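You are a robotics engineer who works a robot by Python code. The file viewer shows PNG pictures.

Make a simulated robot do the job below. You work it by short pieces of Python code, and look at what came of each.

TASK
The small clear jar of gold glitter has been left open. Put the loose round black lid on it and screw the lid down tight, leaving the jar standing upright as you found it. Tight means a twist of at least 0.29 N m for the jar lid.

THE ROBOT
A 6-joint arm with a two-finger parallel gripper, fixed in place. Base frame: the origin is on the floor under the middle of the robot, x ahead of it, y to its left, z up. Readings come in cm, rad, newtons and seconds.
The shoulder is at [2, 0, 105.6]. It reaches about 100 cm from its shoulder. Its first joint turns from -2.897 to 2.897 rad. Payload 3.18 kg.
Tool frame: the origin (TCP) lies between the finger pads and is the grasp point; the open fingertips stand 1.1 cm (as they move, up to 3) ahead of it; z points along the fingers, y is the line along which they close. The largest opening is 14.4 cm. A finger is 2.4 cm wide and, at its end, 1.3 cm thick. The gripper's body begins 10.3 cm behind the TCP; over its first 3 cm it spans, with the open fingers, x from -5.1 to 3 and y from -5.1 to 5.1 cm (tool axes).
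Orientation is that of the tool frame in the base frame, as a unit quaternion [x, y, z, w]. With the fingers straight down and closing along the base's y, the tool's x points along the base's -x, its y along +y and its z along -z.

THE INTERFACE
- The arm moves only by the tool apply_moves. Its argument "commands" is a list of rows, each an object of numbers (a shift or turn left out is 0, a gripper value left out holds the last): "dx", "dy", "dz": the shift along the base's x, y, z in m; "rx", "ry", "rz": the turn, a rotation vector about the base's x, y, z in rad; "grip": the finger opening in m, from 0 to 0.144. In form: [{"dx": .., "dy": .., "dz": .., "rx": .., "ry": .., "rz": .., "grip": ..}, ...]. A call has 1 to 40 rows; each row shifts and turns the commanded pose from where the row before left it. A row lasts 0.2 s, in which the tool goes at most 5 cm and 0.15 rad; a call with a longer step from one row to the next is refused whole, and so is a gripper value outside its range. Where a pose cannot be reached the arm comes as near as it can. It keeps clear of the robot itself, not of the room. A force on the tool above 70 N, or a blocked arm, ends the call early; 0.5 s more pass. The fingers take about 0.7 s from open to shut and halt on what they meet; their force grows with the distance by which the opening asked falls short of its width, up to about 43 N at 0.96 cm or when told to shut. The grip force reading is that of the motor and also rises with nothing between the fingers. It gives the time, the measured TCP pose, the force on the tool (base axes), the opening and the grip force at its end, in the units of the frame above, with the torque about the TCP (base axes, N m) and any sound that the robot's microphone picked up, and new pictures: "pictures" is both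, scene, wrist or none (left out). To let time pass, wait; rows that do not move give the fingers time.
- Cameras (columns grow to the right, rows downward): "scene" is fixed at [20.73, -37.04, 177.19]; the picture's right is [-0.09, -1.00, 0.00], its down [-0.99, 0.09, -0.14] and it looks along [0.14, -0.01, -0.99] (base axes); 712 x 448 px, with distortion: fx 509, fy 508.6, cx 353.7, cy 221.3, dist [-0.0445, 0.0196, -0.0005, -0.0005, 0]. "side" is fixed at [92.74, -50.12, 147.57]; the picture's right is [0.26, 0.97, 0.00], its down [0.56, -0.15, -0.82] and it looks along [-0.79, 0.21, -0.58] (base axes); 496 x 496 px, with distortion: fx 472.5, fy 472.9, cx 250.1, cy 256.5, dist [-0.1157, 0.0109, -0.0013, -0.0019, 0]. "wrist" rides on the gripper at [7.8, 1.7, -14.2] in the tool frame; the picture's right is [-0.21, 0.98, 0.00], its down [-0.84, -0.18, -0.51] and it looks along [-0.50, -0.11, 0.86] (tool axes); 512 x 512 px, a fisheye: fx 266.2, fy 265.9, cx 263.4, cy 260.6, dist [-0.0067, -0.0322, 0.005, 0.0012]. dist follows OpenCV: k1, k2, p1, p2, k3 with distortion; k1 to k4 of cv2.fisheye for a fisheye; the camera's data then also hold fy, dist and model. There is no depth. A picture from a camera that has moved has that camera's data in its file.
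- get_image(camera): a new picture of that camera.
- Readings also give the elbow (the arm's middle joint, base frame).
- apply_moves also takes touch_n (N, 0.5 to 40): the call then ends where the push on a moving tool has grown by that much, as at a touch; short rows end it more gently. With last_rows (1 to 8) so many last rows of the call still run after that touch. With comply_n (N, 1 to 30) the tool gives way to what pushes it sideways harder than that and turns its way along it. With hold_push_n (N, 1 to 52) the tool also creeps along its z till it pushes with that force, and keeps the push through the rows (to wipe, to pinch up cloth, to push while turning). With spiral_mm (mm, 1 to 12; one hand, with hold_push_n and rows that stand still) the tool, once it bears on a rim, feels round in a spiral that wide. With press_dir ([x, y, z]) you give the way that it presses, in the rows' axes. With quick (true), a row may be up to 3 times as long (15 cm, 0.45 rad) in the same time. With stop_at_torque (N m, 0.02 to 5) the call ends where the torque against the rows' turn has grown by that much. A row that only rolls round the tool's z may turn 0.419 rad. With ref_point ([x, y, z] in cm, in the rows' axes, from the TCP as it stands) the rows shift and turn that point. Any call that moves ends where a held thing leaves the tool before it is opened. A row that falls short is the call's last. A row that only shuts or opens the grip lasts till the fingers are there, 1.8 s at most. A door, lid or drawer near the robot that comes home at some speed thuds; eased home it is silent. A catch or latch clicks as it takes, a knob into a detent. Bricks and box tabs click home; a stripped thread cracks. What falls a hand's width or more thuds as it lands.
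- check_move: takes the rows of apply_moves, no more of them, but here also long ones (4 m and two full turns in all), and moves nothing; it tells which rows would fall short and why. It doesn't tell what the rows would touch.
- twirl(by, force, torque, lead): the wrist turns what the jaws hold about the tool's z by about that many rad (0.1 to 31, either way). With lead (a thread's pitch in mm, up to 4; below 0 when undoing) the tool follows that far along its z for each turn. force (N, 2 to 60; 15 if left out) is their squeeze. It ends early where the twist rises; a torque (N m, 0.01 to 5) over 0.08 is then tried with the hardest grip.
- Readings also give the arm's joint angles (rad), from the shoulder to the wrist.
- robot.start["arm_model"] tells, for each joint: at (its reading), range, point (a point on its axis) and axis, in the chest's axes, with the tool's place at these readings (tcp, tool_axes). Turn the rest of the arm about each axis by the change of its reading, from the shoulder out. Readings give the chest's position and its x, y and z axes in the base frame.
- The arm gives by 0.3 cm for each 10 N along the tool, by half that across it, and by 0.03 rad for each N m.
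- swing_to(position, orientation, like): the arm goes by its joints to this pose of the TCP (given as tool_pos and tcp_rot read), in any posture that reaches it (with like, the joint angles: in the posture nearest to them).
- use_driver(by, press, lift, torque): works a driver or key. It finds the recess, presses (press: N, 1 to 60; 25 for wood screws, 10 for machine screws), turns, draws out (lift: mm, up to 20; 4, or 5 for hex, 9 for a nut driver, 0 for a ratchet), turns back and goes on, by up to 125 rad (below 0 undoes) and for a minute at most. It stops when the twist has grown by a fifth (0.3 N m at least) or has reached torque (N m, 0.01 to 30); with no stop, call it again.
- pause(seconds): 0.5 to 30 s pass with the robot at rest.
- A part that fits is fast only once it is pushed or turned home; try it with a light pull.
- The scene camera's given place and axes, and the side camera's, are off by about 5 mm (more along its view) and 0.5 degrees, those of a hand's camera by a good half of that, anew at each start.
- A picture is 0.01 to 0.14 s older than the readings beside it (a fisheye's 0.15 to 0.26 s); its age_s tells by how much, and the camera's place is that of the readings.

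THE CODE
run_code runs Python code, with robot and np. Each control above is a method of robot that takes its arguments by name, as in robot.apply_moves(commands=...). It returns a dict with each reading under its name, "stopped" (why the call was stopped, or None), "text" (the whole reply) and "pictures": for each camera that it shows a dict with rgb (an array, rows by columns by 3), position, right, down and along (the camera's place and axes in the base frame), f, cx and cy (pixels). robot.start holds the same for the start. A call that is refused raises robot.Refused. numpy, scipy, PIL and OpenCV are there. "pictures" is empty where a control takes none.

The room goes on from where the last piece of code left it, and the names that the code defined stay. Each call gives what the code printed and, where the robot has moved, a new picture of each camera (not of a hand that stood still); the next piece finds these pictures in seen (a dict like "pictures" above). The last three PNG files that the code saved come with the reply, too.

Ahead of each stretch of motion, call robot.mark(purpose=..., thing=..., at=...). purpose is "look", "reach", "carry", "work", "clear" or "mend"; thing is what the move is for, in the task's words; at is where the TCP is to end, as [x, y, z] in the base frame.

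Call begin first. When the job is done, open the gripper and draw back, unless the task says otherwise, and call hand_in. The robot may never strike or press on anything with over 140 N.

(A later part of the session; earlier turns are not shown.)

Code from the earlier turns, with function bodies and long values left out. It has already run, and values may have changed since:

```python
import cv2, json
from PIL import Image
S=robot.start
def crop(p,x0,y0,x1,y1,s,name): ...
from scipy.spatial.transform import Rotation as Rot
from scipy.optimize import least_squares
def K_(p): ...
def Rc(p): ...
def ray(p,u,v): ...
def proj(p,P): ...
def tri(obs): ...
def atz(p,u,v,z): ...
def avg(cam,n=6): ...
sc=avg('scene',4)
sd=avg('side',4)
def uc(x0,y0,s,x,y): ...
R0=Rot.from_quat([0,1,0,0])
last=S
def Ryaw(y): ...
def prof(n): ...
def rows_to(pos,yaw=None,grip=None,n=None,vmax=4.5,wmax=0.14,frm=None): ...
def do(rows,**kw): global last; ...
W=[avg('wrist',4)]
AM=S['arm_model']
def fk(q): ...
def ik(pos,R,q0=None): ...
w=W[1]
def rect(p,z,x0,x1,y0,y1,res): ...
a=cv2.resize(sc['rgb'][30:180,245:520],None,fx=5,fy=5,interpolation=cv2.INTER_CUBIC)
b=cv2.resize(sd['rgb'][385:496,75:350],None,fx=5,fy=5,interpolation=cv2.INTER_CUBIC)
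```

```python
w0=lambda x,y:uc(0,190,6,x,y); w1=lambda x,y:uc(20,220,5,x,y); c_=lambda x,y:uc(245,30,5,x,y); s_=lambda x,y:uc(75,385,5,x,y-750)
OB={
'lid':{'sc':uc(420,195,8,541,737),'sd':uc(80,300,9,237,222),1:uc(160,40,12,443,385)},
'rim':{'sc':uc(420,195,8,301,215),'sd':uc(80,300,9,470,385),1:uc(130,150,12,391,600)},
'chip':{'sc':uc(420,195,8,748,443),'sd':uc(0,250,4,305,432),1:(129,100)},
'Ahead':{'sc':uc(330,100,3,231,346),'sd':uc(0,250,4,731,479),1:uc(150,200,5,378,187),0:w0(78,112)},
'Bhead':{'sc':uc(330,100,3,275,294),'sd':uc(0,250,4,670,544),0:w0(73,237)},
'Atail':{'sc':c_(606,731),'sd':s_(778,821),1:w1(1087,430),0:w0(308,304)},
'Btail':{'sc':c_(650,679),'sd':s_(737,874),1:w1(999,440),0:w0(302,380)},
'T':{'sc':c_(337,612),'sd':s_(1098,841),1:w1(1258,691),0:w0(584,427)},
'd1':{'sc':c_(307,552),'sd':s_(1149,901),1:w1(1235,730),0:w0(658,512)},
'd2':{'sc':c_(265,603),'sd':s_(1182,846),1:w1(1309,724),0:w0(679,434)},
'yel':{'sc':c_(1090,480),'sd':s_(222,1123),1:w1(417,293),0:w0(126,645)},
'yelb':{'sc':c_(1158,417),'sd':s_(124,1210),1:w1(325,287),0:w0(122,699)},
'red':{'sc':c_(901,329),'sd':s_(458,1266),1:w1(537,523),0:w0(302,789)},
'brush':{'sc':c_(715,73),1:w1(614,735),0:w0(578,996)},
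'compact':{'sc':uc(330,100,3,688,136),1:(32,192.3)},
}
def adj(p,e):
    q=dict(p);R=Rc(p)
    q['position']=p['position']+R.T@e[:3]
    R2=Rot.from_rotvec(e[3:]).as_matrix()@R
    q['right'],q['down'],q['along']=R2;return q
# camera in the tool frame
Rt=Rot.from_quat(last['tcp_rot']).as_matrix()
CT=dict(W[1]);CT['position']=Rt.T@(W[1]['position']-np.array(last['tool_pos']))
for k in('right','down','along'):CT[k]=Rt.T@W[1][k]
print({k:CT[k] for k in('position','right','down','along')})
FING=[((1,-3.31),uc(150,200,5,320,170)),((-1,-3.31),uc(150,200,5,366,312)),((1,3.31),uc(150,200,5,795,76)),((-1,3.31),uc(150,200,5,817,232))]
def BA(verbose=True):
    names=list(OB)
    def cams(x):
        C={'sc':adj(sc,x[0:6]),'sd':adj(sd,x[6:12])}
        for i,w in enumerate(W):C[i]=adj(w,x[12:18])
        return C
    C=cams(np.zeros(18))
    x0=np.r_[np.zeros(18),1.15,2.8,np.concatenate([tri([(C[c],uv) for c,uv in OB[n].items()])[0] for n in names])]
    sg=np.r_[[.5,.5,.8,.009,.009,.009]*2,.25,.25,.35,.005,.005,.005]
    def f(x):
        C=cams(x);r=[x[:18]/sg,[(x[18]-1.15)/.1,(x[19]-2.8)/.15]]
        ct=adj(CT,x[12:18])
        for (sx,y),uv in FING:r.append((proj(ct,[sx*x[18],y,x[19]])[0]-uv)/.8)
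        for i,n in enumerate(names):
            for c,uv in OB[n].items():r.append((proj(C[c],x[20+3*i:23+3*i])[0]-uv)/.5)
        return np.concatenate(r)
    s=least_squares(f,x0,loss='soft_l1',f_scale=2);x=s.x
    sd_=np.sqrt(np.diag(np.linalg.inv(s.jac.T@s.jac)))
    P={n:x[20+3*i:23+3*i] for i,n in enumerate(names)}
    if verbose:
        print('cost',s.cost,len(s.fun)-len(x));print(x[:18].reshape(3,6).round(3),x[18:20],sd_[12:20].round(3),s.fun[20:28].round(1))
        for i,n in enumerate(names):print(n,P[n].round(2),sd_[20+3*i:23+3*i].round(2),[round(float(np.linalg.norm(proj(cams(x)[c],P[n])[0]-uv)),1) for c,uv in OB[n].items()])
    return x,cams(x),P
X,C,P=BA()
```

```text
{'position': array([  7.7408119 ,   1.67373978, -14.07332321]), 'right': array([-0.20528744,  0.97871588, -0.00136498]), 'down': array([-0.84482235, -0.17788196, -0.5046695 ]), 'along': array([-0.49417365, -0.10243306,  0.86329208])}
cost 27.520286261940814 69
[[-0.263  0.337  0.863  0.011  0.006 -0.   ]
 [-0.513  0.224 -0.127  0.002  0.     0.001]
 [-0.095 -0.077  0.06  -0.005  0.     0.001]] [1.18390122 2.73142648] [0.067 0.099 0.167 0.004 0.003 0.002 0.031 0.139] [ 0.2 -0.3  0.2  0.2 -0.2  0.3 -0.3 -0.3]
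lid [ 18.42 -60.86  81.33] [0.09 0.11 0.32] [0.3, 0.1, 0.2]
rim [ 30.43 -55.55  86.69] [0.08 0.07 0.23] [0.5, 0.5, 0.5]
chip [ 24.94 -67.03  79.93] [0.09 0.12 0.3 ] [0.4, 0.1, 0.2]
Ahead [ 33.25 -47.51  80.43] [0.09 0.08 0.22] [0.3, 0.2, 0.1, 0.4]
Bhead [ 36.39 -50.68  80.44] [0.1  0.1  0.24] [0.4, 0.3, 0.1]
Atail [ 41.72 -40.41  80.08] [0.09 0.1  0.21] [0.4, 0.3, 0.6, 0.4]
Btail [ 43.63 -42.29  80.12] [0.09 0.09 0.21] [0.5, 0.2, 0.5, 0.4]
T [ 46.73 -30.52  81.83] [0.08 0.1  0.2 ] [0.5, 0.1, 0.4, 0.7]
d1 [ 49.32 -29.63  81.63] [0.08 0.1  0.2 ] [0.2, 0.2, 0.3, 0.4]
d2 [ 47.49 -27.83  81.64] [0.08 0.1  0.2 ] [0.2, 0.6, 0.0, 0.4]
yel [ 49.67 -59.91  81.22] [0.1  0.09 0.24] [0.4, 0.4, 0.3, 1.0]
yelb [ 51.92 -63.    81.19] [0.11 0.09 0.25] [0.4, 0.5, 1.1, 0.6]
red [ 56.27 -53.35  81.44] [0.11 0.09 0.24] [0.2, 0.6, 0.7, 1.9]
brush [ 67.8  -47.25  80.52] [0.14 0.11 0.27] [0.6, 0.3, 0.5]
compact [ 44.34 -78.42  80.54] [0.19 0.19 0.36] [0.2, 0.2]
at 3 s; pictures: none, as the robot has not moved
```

```python
JAR0=P['rim'].copy()
# table edge
E=[atz(C[1],*uv,80.0) for uv in [(247,5),(276,150),(289,230),(301,310)]];print(np.round(E,1))
e=(E[-1]-E[0])[:2];e/=np.linalg.norm(e);nrm=np.array([e[1],-e[0]])
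for q in ([30.43,-55.55],[28.47,-51.7],[29,-51.5]):print(q,'edge dist',nrm@(np.array(q)-E[1][:2]))
rows=rows_to([29.15,-50.1,89.0],1.8)
chk=robot.check_move(commands=rows)['text'];print(chk)
if 'every row' in chk:
    robot.mark(purpose='reach',thing='jar of gold glitter',at=[30.43,-55.55,84.5])
    do(rows)
    W.append(avg('wrist',4))
    crop(W[-1],0,0,512,512,2,'a.png')
```

```text
[[  8.1 -61.9  80. ]
 [ 21.2 -48.7  80. ]
 [ 28.1 -41.6  80. ]
 [ 37.1 -32.2  80. ]]
[30.43, -55.55] edge dist 11.42774467715186
[28.47, -51.7] edge dist 7.336191855360358
[29, -51.5] edge dist 7.575864364080488
every row is in reach
time: 5.9
tool_pos: [29.22, -50.0, 88.82]
tcp_rot: [0.784, -0.621, -0.001, 0.001]
wrist_force: [-0.5, 0.4, -0.6]
torque: [-0.02, -0.03, 0.03]
grip_width: 6.62
grip_force: 0.2
joint angles: [1.072, 0.696, 0.0, 1.541, -0.003, 0.904, -2.871]
elbow: [15.49, -24.63, 133.27]
joints allow a turn about the tool's z of: [5.76, 0.0]
chest position: [0.01, 0.0, 105.55]
chest axes: [[1.0, 0.0, 0.0], [0.0, 1.0, 0.0], [0.0, 0.0, 1.0]]
at 6 s; pictures: scene, wrist, side, a.png
```

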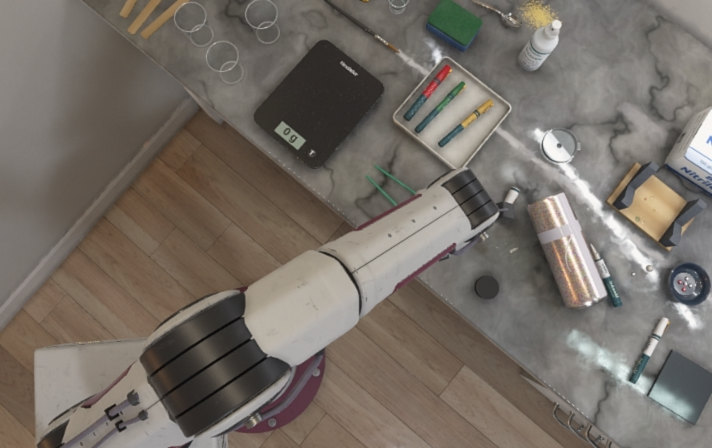

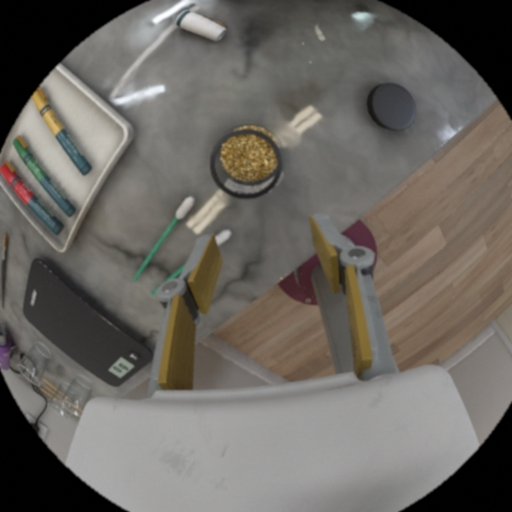

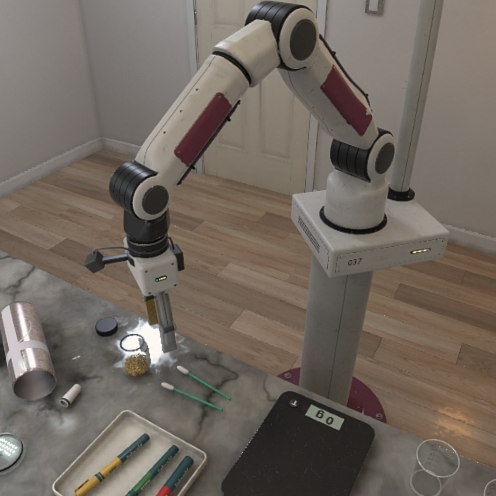

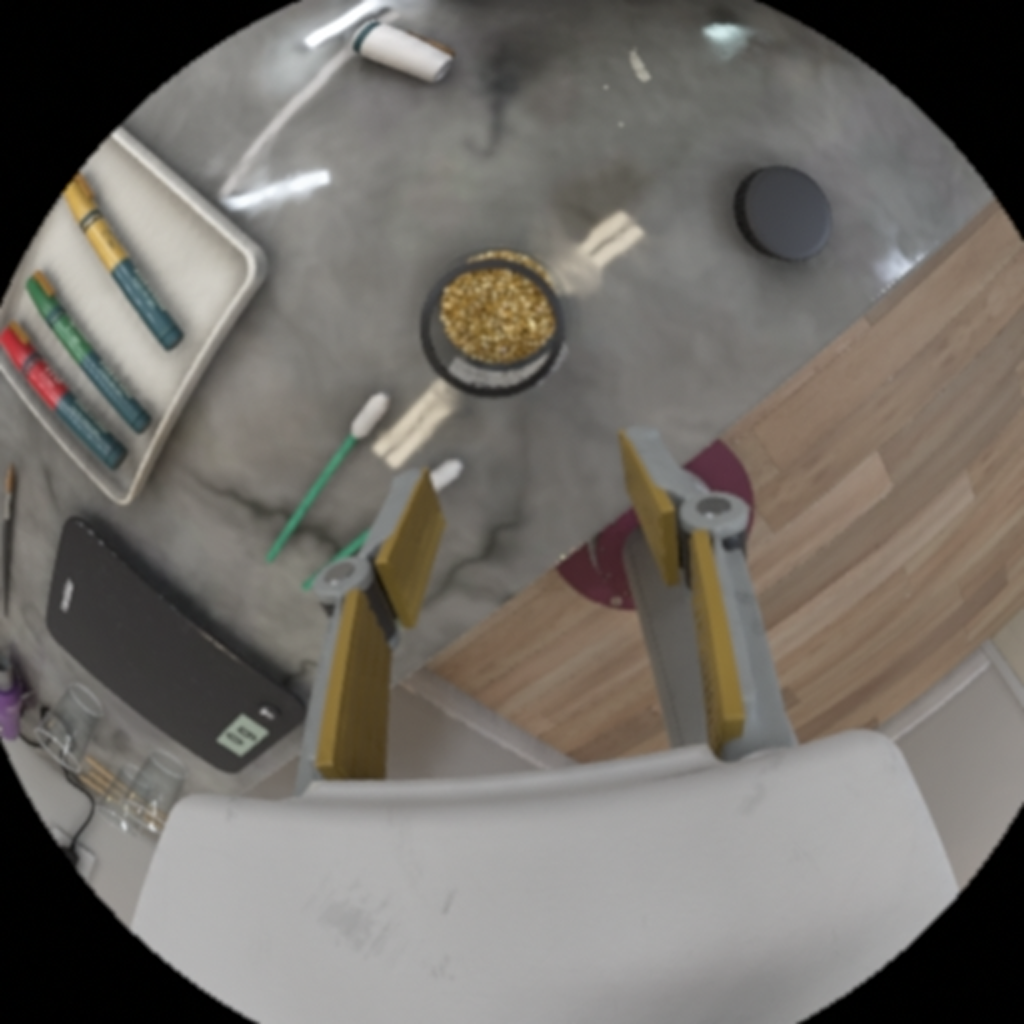

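```python
w=adj(W[2],X[12:18])
for n in P:print(n,proj(w,P[n]).round(1))
crop(W[2],195,110,300,215,10,'a.png')
crop(W[2],0,80,250,390,4,'b.png')
crop(W[2],280,10,430,145,7,'c.png')
```

```text
lid [[394.5 103.7]]
rim [[246.2 159. ]]
chip [[318.9  30.8]]
Ahead [[220.3 234.9]]
Bhead [[185.  203.4]]
Atail [[152.6 290.2]]
Btail [[134.4 276.2]]
T [[133.3 353.1]]
d1 [[120.4 353.6]]
d2 [[134.8 363.3]]
yel [[ 59.1 129. ]]
yelb [[ 45.4 107.3]]
red [[ 29.8 196.8]]
brush [[  4.4 242.1]]
compact [[120.5 -28.2]]
at 6 s; pictures: a.png, b.png, c.png
```

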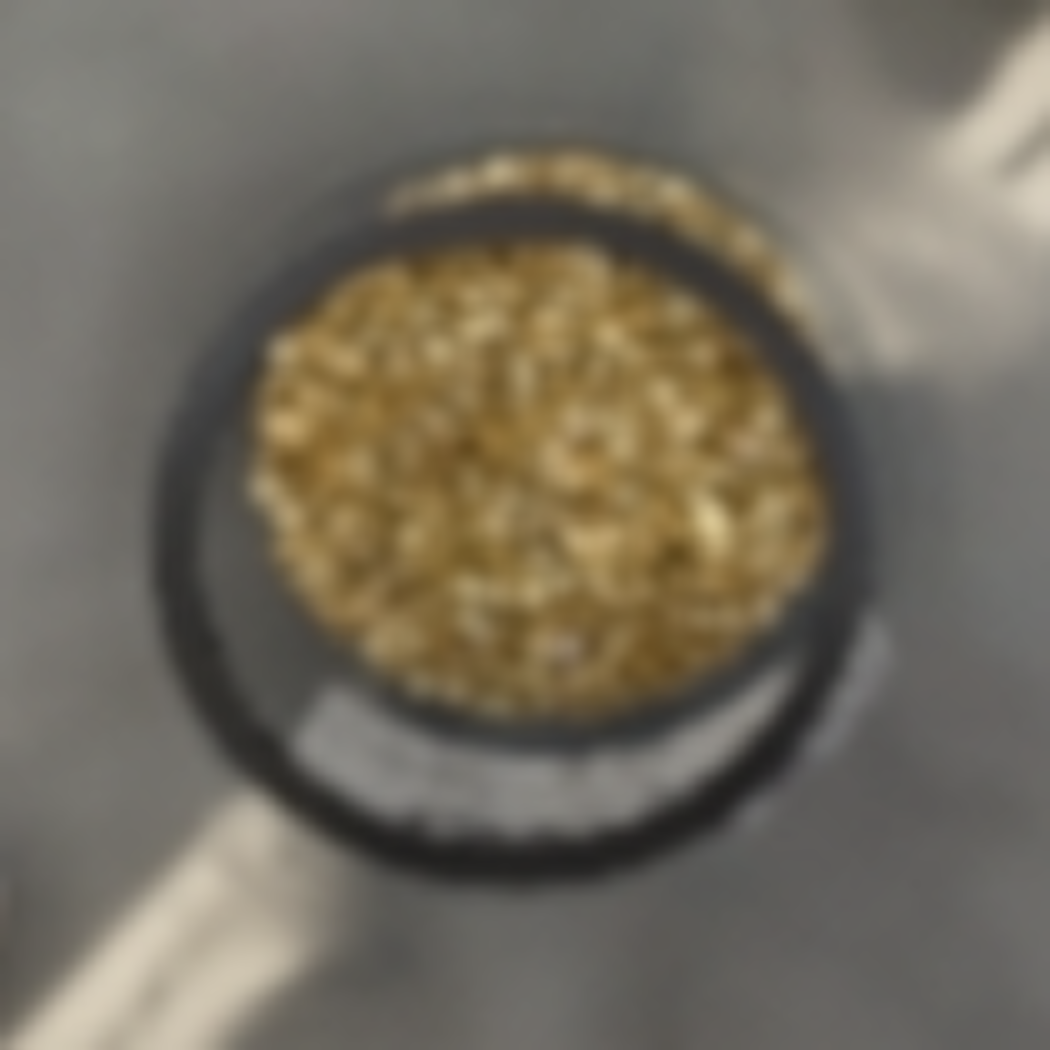

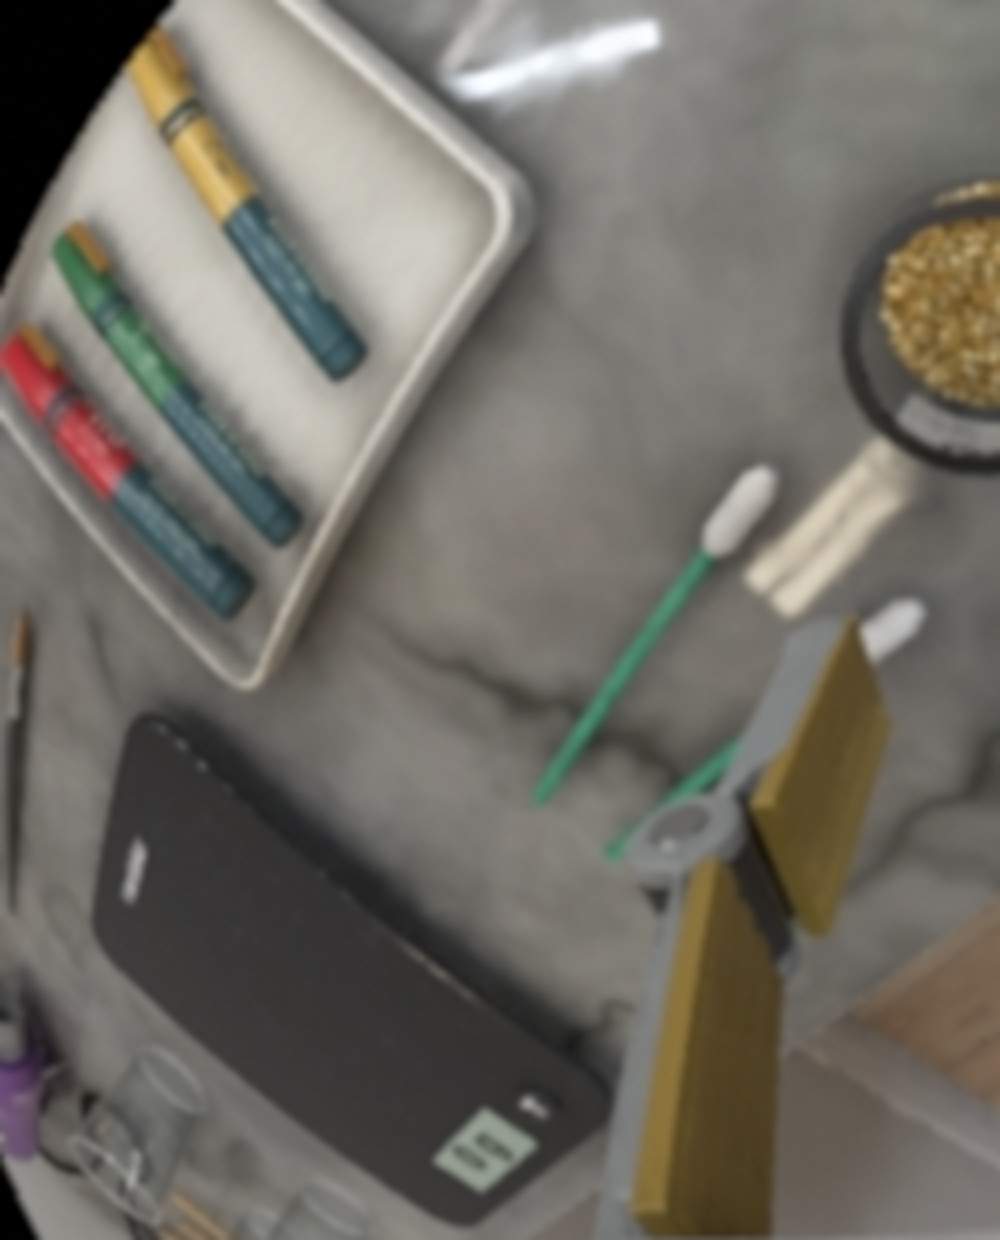

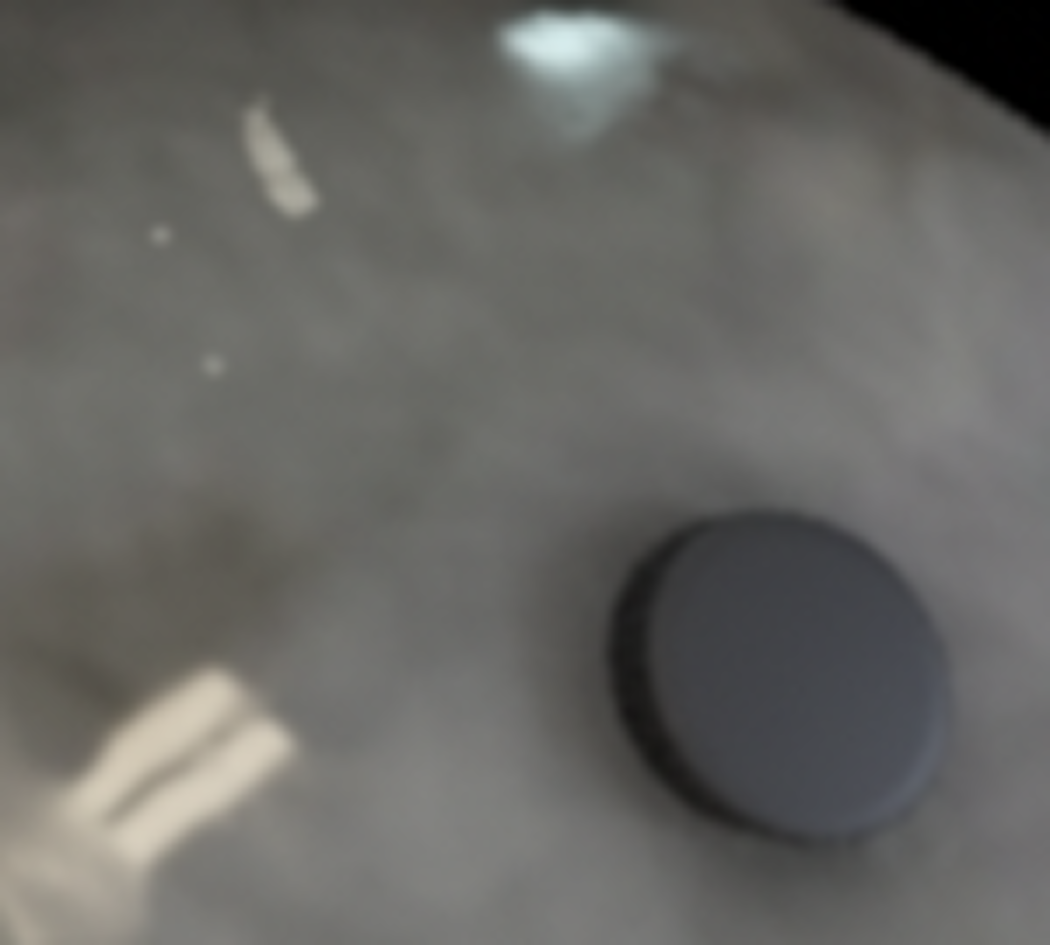

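```python
a_=lambda x,y:uc(195,110,10,x,y); b_=lambda x,y:uc(0,80,4,x,y); d_=lambda x,y:uc(280,10,7,x,y)
for n,uv in dict(rim=a_(513,539),lid=d_(797,676),chip=d_(278,165),Bhead=b_(740,512),Atail=b_(611,857),Btail=b_(539,802),T=b_(535,1105),d1=b_(486,1106),d2=b_(540,1143),yel=b_(237,209),yelb=b_(181,121),red=b_(120,480),brush=b_(19,662)).items():OB[n][2]=uv
OB['s1']={'sc':uc(420,195,8,686,388),2:d_(161,236)}
OB['s2']={'sc':uc(420,195,8,617,420),2:d_(213,365)}
X,C,P=BA()
from scipy.ndimage import map_coordinates,gaussian_filter1d
def circ(c,r,n=72,a0=0,a1=2*np.pi):
    t=np.linspace(a0,a1,n,endpoint=False);return np.c_[c[0]+r*np.cos(t),c[1]+r*np.sin(t),np.full(n,c[2])]
def edgefit(p,c,r,dr=0.2,sign=1,mask=None):
    g=p['rgb'].astype(float).mean(2);rs=np.linspace(r-dr,r+dr,41);pts=[]
    for t in np.linspace(0,2*np.pi,90,endpoint=False):
        Q=np.c_[c[0]+rs*np.cos(t),c[1]+rs*np.sin(t),np.full(41,c[2])];uv=proj(p,Q)
        if mask is not None and not mask(t,uv[20]):continue
        v=map_coordinates(g,[uv[:,1],uv[:,0]],order=3);d=sign*np.gradient(gaussian_filter1d(v,1.5));i=d.argmax()
        if 2<i<38:pts.append(Q[i])
    pts=np.array(pts)
    s=least_squares(lambda x:np.hypot(*(pts[:,:2]-x[:2]).T)-x[2],[c[0],c[1],r],loss='cauchy',f_scale=.02)
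    return s.x,np.median(abs(s.fun)),len(pts)
for i in(1,2):
    print(i,'rim',edgefit(C[i],P['rim'],2.2),'lid',edgefit(C[i],P['lid'],2.25))
def overlay(p,curves,box,s,name):
    x0,y0,x1,y1=box
    im=cv2.resize(np.ascontiguousarray(p['rgb'][y0:y1,x0:x1]),None,fx=s,fy=s,interpolation=cv2.INTER_CUBIC)
    for Q,col in curves:
        for u,v in proj(p,Q):cv2.circle(im,(int(round((u-x0+.5)*s-.5)),int(round((v-y0+.5)*s-.5))),1,col,-1)
    Image.fromarray(im).save(name)
j=P['rim'];l=P['lid']
cv=[(circ(j,2.2),(255,0,0)),(circ([j[0],j[1],80],2.5),(0,255,0)),(circ([j[0],j[1],84.5],2.5),(0,0,255)),(circ(l,2.25),(255,0,0)),(circ([l[0],l[1],80],2.25),(0,255,0))]
overlay(C[1],cv,(130,150,215,235),11,'a.png');overlay(C[2],cv,(195,110,300,215),9,'b.png');overlay(C['sd'],cv,(80,300,180,390),10,'c.png')
```

```text
cost 53.06968996687542 97
[[-0.285  0.125  0.12   0.014  0.008  0.001]
 [-0.491 -0.022 -0.599 -0.    -0.001  0.008]
 [-0.142 -0.215 -0.286  0.002 -0.007 -0.001]] [1.20920045 2.79017413] [0.06  0.082 0.144 0.002 0.002 0.001 0.032 0.137] [-0.4 -0.1 -0.4  0.3 -3.1  0.8 -3.2  0. ]
lid [ 18.26 -60.81  81.33] [0.07 0.07 0.18] [0.2, 0.2, 0.2, 0.1]
rim [ 30.36 -55.45  86.79] [0.05 0.04 0.17] [0.4, 0.6, 0.9, 0.5]
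chip [ 24.78 -66.98  79.93] [0.06 0.09 0.2 ] [0.2, 0.3, 0.4, 0.3]
Ahead [ 33.18 -47.33  80.48] [0.06 0.06 0.18] [0.4, 0.3, 0.3, 0.2]
Bhead [ 36.36 -50.4   80.57] [0.05 0.06 0.18] [0.3, 0.8, 0.4, 0.3]
Atail [ 41.68 -40.12  80.31] [0.05 0.06 0.18] [0.6, 0.5, 0.5, 0.6, 0.9]
Btail [ 43.58 -42.    80.34] [0.05 0.06 0.18] [0.6, 0.4, 0.7, 0.8, 1.0]
T [ 46.68 -30.2   82.17] [0.05 0.06 0.17] [0.4, 0.1, 0.5, 1.0, 0.6]
d1 [ 49.24 -29.3   81.94] [0.05 0.06 0.18] [0.2, 0.4, 0.4, 0.4, 0.4]
d2 [ 47.44 -27.51  81.98] [0.05 0.06 0.17] [0.3, 0.6, 0.2, 0.5, 0.4]
yel [ 49.69 -59.74  81.23] [0.08 0.05 0.18] [0.4, 0.5, 0.7, 1.2, 0.2]
yelb [ 51.96 -62.85  81.17] [0.08 0.06 0.18] [0.3, 0.7, 1.5, 0.7, 0.1]
red [ 56.3  -53.13  81.52] [0.08 0.05 0.18] [0.2, 0.5, 1.0, 1.9, 0.2]
brush [ 67.78 -46.96  80.73] [0.12 0.07 0.2 ] [0.8, 0.3, 0.5, 0.5]
compact [ 44.42 -78.49  80.3 ] [0.17 0.18 0.31] [0.2, 0.2]
s1 [ 26.2  -65.65  80.  ] [0.09 0.2  0.59] [0.2, 0.1]
s2 [ 25.57 -63.81  80.18] [0.09 0.15 0.53] [0.0, 0.0]
1 rim (array([ 30.3479551 , -55.49687943,   2.20401982]), np.float64(0.01055602911113307), 90) lid (array([ 18.25217946, -60.69330586,   2.27459532]), np.float64(0.02684414261775947), 90)
2 rim (array([ 30.40944025, -55.38311213,   2.24382514]), np.float64(0.008071114798961165), 90) lid (array([ 18.16247699, -60.79806184,   2.28096436]), np.float64(0.026885839716158655), 74)
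at 6 s; pictures: a.png, b.png, c.png
```

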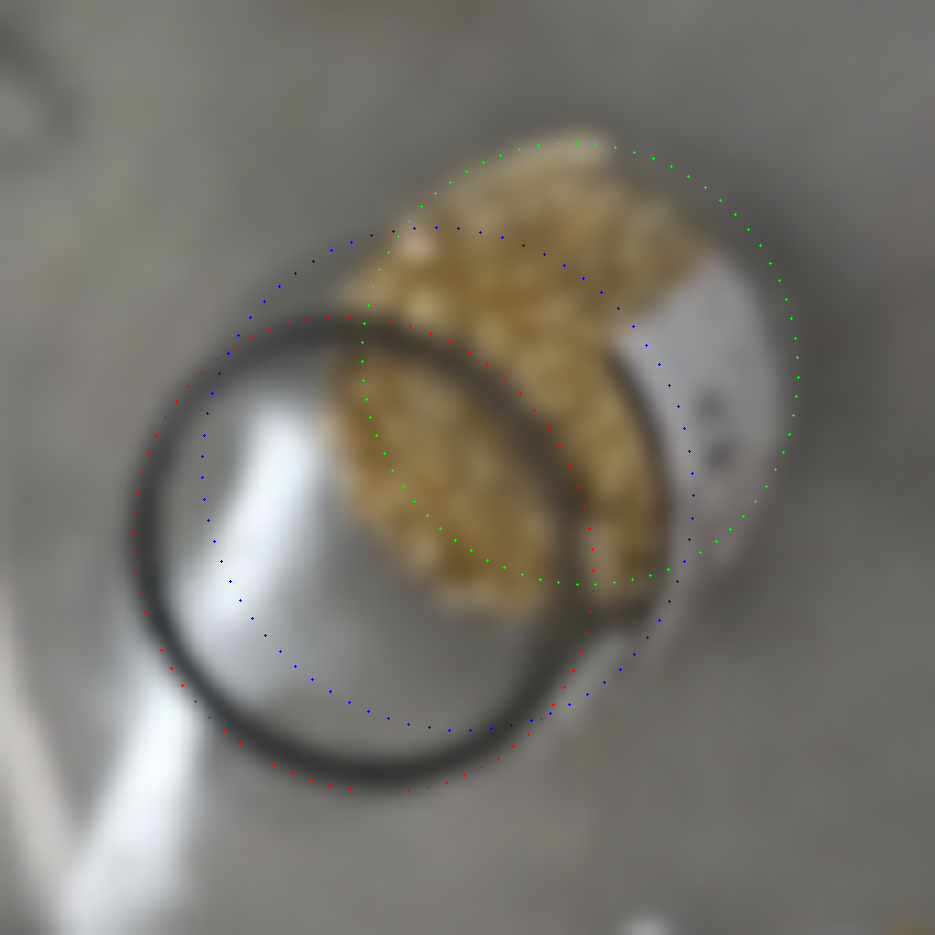

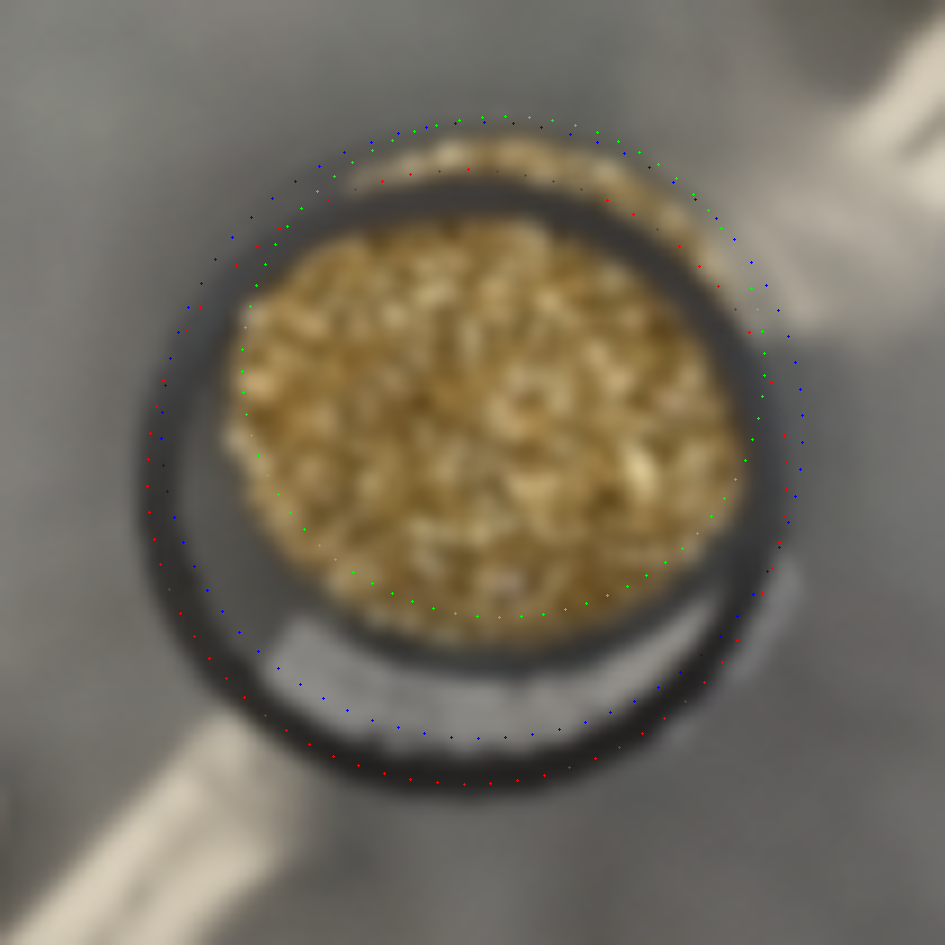

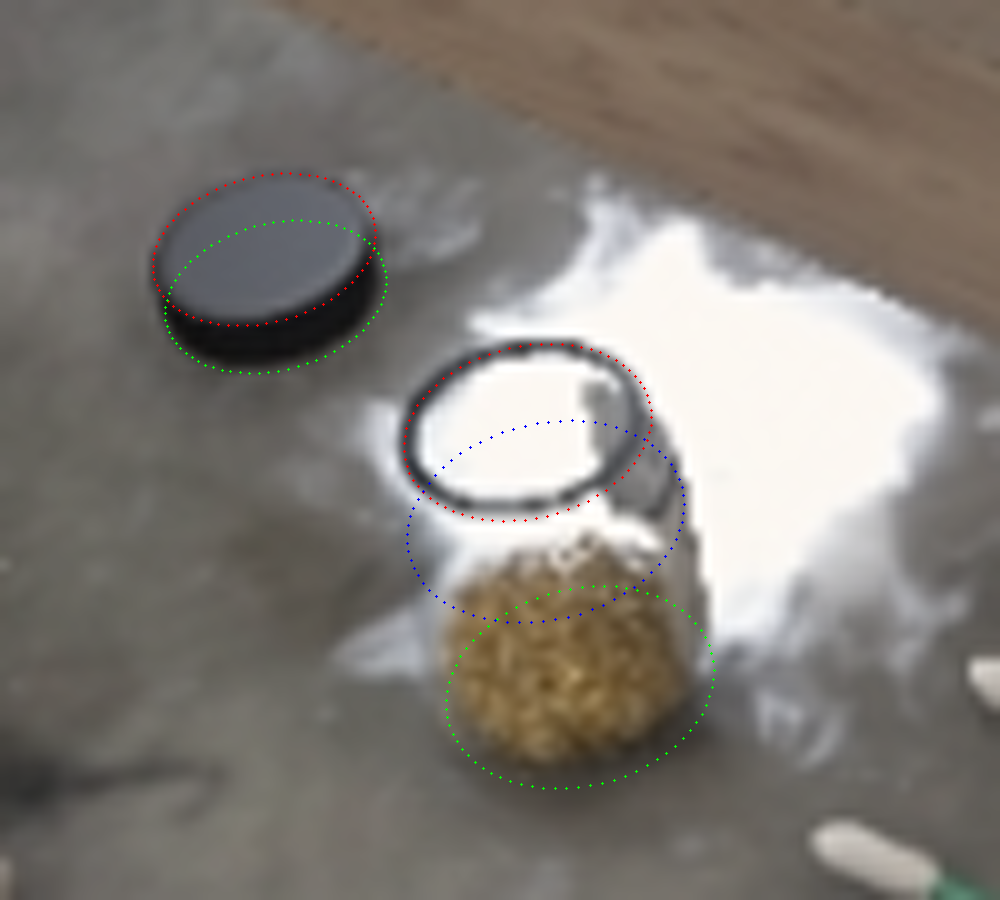

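```python
def camtool(p,r):
    Rt=Rot.from_quat(r['tcp_rot']).as_matrix();q=dict(p);q['position']=Rt.T@(p['position']-np.array(r['tool_pos']))
    for k in('right','down','along'):q[k]=Rt.T@p[k]
    return q
q=camtool(W[2],last);print({k:q[k].round(3) for k in('position','right','down','along')},fk(last['joint angles'])[0])
robot.mark(purpose='reach',thing='jar of gold glitter',at=[30.4,-55.45,84.3])
do(rows_to([30.4,-55.45,84.3],1.8,n=5))
W.append(avg('wrist',4))
q=camtool(W[3],last);print({k:q[k].round(3) for k in('position','right','down','along')},fk(last['joint angles'])[0])
w=adj(W[3],X[12:18]);ef=edgefit(w,P['rim'],2.22,dr=.3);print(ef)
overlay(w,cv,(130,170,400,400),4,'a.png')
if np.linalg.norm(ef[0][:2]-np.array(last['tool_pos'][:2]))<0.35 and not last['stopped']:
    do([dict(grip=0.046)])
```

```text
{'position': array([  7.7  ,   1.698, -14.308]), 'right': array([-0.209,  0.978, -0.   ]), 'down': array([-0.843, -0.18 , -0.506]), 'along': array([-0.495, -0.105,  0.862])} [ 29.22274753 -50.08232389  88.8966954 ]
time: 7.6
tool_pos: [30.46, -55.5, 84.45]
tcp_rot: [0.784, -0.621, -0.001, 0.001]
wrist_force: [-0.6, 0.1, -0.3]
torque: [-0.01, 0.0, 0.01]
grip_width: 6.62
grip_force: 0.1
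joint angles: [1.098, 0.885, 0.0, 1.309, -0.003, 0.949, -2.896]
elbow: [16.99, -29.17, 127.64]
joints allow a turn about the tool's z of: [5.76, 0.0]
chest position: [0.01, 0.0, 105.55]
chest axes: [[1.0, 0.0, 0.0], [0.0, 1.0, 0.0], [0.0, 0.0, 1.0]]
{'position': array([  7.67 ,   1.783, -14.118]), 'right': array([-0.211,  0.977, -0.   ]), 'down': array([-0.841, -0.182, -0.509]), 'along': array([-0.498, -0.107,  0.861])} [ 30.36603629 -55.57632764  84.3666331 ]
(array([ 30.37190181, -55.27653379,   2.26615751]), np.float64(0.012267198434221749), 90)
time: 8.3
tool_pos: [30.46, -55.52, 84.45]
tcp_rot: [0.784, -0.621, 0.001, 0.0]
wrist_force: [-0.7, 0.4, 1.1]
mean force: [0.13, -0.22, 0.1]
torque: [0.0, 0.02, -0.01]
grip_width: 5.15
grip_force: 20.2
joint angles: [1.1, 0.881, 0.0, 1.314, 0.002, 0.942, -2.901]
elbow: [17.21, -29.2, 127.78]
joints allow a turn about the tool's z of: [5.76, 0.0]
chest position: [0.01, 0.0, 105.55]
chest axes: [[1.0, 0.0, 0.0], [0.0, 1.0, 0.0], [0.0, 0.0, 1.0]]
at 8 s; pictures: scene, wrist, side, a.png
```

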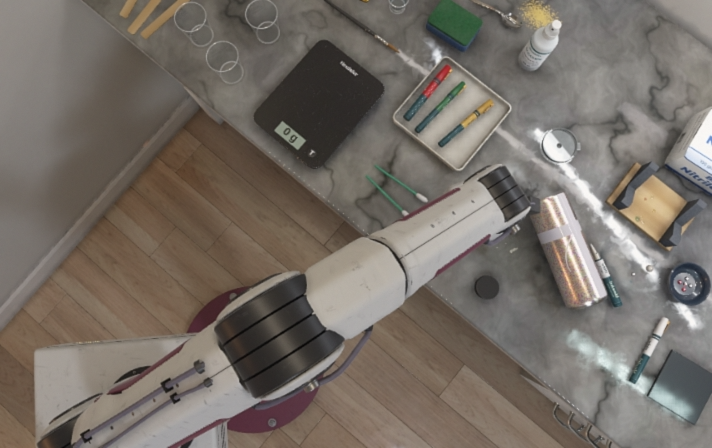

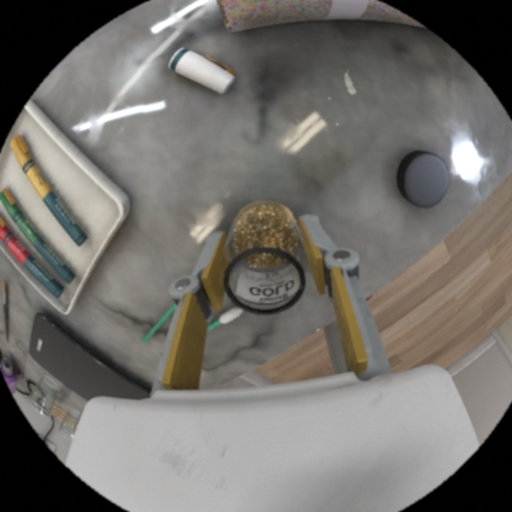

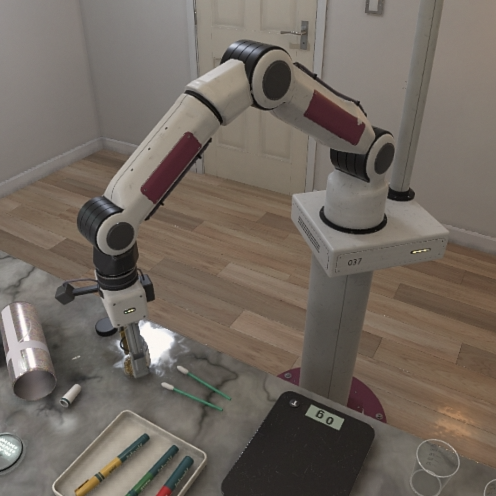

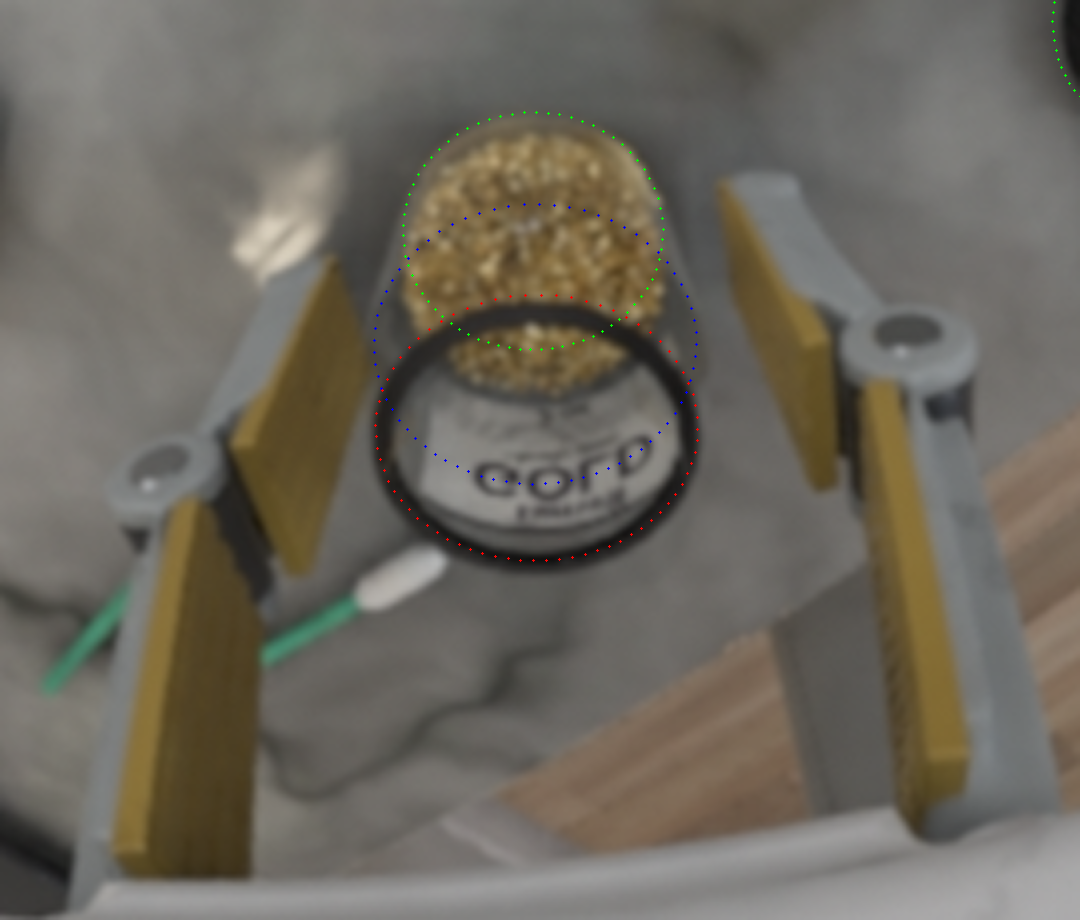

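```python
WJ0=avg('wrist',3)
def path_rows(dp,drv=None,grip=None):
    rows=[]
    for i,d in enumerate(dp):
        r=dict(dx=d[0]/100,dy=d[1]/100,dz=d[2]/100)
        if drv is not None:r.update(rx=drv[i][0],ry=drv[i][1],rz=drv[i][2])
        if grip is not None and grip[i] is not None:r['grip']=grip[i]
        rows.append({k:float(v) for k,v in r.items()})
    return rows
sh=np.array([-1.9,3.85]);fr=[0,.08,.24,.36,.24,.08,0,0];dz=[.35,.35,.15,0,-.15,-.3,-.27,-.15]
robot.mark(purpose='carry',thing='jar of gold glitter',at=[28.5,-51.65,84.35])
do(path_rows([[*(sh*f),z] for f,z in zip(fr,dz)])+[{},{}])
WJ1=avg('wrist',3)
print(WJ0['position'],WJ1['position'],fk(last['joint angles'])[0])
crop(WJ1,130,170,400,400,4,'a.png')
```

```text
time: 10.5
tool_pos: [28.41, -51.73, 84.5]
tcp_rot: [0.784, -0.621, 0.001, -0.001]
wrist_force: [-0.4, 0.9, 2.0]
mean force: [-0.71, 0.77, 2.28]
torque: [0.0, -0.01, 0.04]
grip_width: 5.15
grip_force: 19.9
joint angles: [1.1, 0.785, 0.0, 1.518, 0.005, 0.836, -2.904]
elbow: [15.98, -27.11, 130.54]
joints allow a turn about the tool's z of: [5.76, 0.0]
chest position: [0.01, 0.01, 105.55]
chest axes: [[1.0, 0.0, 0.0], [0.0, 1.0, -0.0001], [0.0, 0.0001, 1.0]]
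[ 30.56 -63.37  98.59] [ 28.56 -59.68  98.55] [ 28.48499395 -51.79493696  84.4217043 ]
at 11 s; pictures: scene, wrist, side, a.png
```

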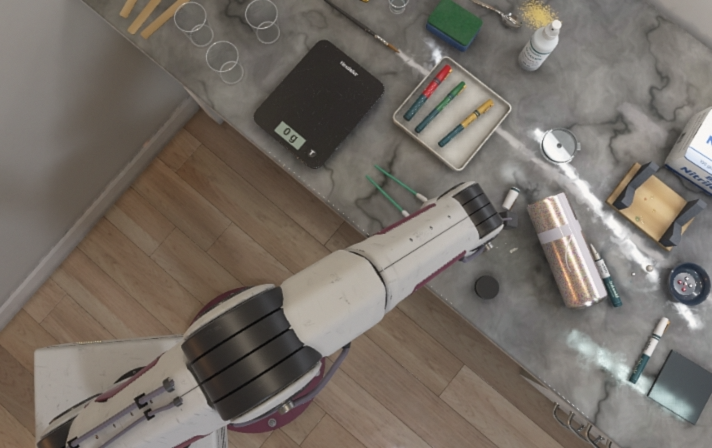

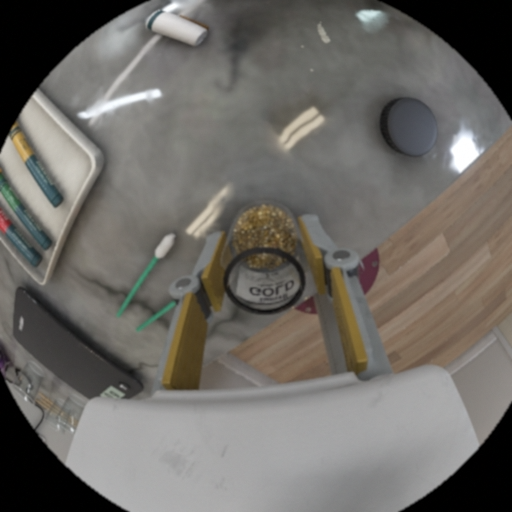

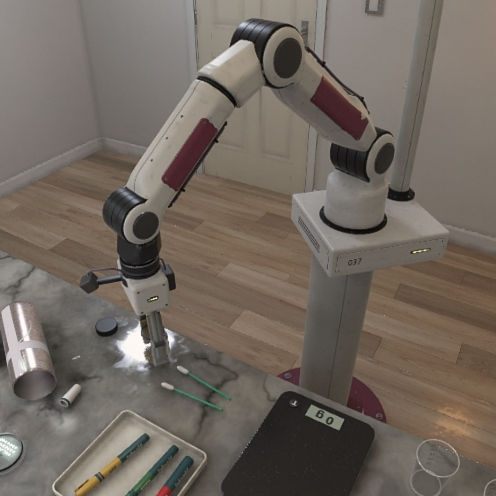

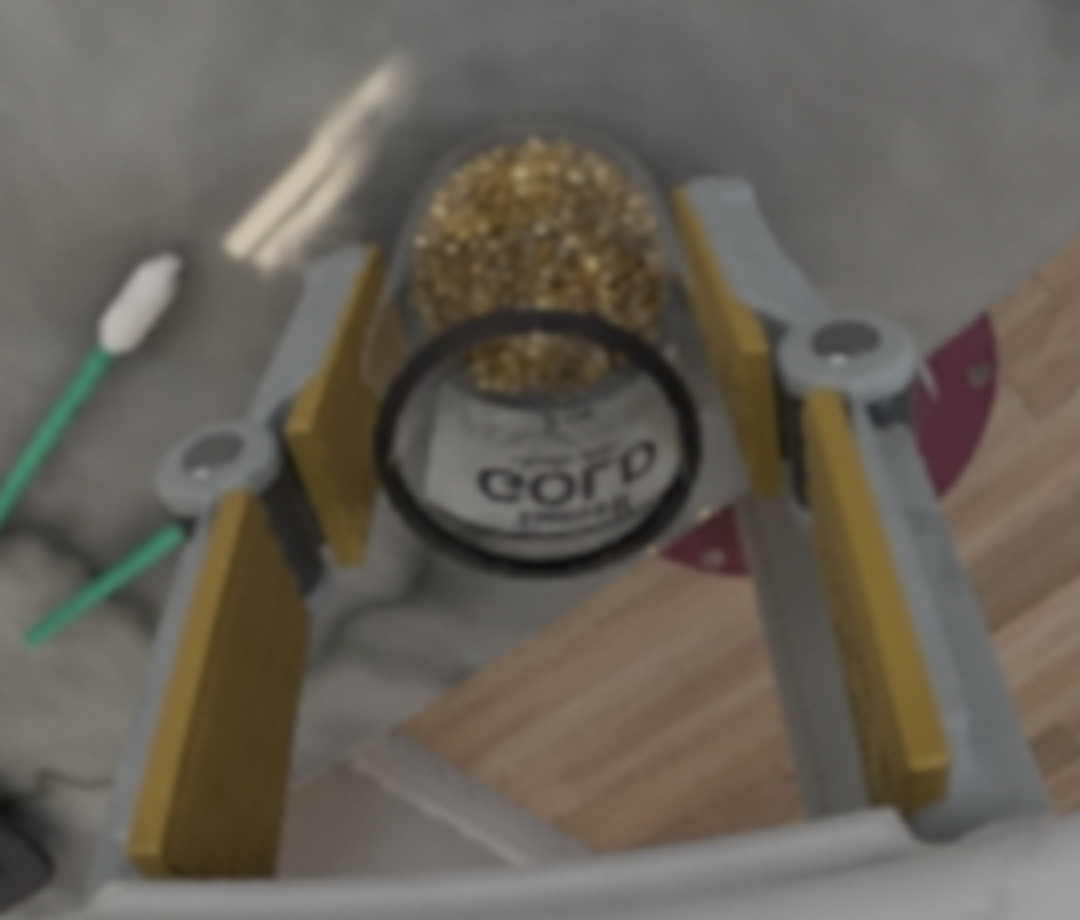

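```python
from scipy.interpolate import PchipInterpolator
W.append(WJ0);W.append(WJ1)   # 4,5
POSE_J=dict(last)
def lean_for(pos,yaw,lim=0.948):
    rad=np.array([pos[0]-2,pos[1],0.]);rad/=np.linalg.norm(rad);ax=np.cross([0,0,-1],rad)
    a=0
    while True:
        R=Rot.from_rotvec(ax*a)*Ryaw(yaw);q=ik(np.array(pos),R,[1.1,.8,0,1.4,0,.9,-1.1-yaw])
        if q[5]<=lim+1e-3:return R,a
        a+=(q[5]-lim)/1.6
def pose_now():
    p,R=fk(last['joint angles']);R2=Rot.from_quat(last['tcp_rot'])
    return (2*p+np.array(last['tool_pos']))/3, Rot.from_rotvec((R2*R.inv()).as_rotvec()/2)*R
def rows_path(pts,grips=None):
    p,R=pose_now();dp=[];dr=[]
    for x,y,z,yaw in pts:
        q=np.array([x,y,z]);R2,a=lean_for(q,yaw);dp.append(q-p);dr.append((R2*R.inv()).as_rotvec());p,R=q,R2
    return path_rows(dp,dr,grips)
p,_=pose_now();print(p)
L=np.array([18.22,-60.78])
f=[0,0,0,0,.03,.14,.32,.53,.73,.88,.97,1];z=[85.2,86.8,88.6,90.0,90.7,90.9,90.6,89.7,88.4,87.1,86.1,85.6]
pts=[[*(p[:2]+(L-p[:2])*a),b,1.8-.23*a] for a,b in zip(f,z)]
rows=rows_path(pts,[None]*7+[0.056]*5)
chk=robot.check_move(commands=rows)['text'];print(chk,[round(lean_for(np.array(q[:3]),q[3])[1],3) for q in pts])
if 'every row' in chk:
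    robot.mark(purpose='clear',thing='jar of gold glitter',at=[28.45,-51.8,90.7])
    do([dict(grip=0.066)])
    W.append(avg('wrist',3)) #6
    robot.mark(purpose='reach',thing='black lid',at=[18.22,-60.78,83.1])
    do(rows)
    W.append(avg('wrist',4)) #7
    w=adj(W[7],X[12:18]);print(edgefit(w,P['lid'],2.25,dr=.3))
    overlay(w,cv[3:],(130,130,400,360),4,'a.png')
```

```text
[ 28.45999597 -51.77329131  84.44780287]
every row is in reach [0, 0, 0, np.float64(0.004), np.float64(0.014), np.float64(0.023), np.float64(0.029), np.float64(0.031), np.float64(0.031), np.float64(0.028), np.float64(0.025), np.float64(0.022)]
time: 11.3
tool_pos: [28.42, -51.91, 84.2]
tcp_rot: [0.784, -0.621, 0.001, -0.001]
wrist_force: [-0.1, 0.5, -0.5]
mean force: [-0.5, 0.45, 1.18]
torque: [0.01, 0.02, 0.01]
grip_width: 6.64
grip_force: 0.0
joint angles: [1.1, 0.787, 0.0, 1.518, 0.005, 0.834, -2.904]
elbow: [15.98, -27.11, 130.54]
joints allow a turn about the tool's z of: [5.76, 0.0]
chest position: [0.01, 0.0, 105.55]
chest axes: [[1.0, 0.0, 0.0], [0.0, 1.0, 0.0], [0.0, 0.0, 1.0]]
time: 14.2
tool_pos: [18.28, -60.76, 85.59]
tcp_rot: [0.708, -0.706, 0.009, 0.008]
wrist_force: [0.6, -0.2, 0.4]
torque: [0.0, 0.04, 0.0]
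grip_width: 5.6
grip_force: 0.0
joint angles: [1.306, 0.866, 0.0, 1.314, -0.007, 0.937, -2.875]
elbow: [10.28, -31.06, 128.34]
joints allow a turn about the tool's z of: [5.76, 0.0]
chest position: [0.01, 0.0, 105.55]
chest axes: [[1.0, 0.0, 0.0], [0.0, 1.0, 0.0], [0.0, 0.0, 1.0]]
(array([ 18.32333951, -60.84443441,   2.22534961]), np.float64(0.019590200949052505), 90)
at 14 s; pictures: scene, wrist, side, a.png
```

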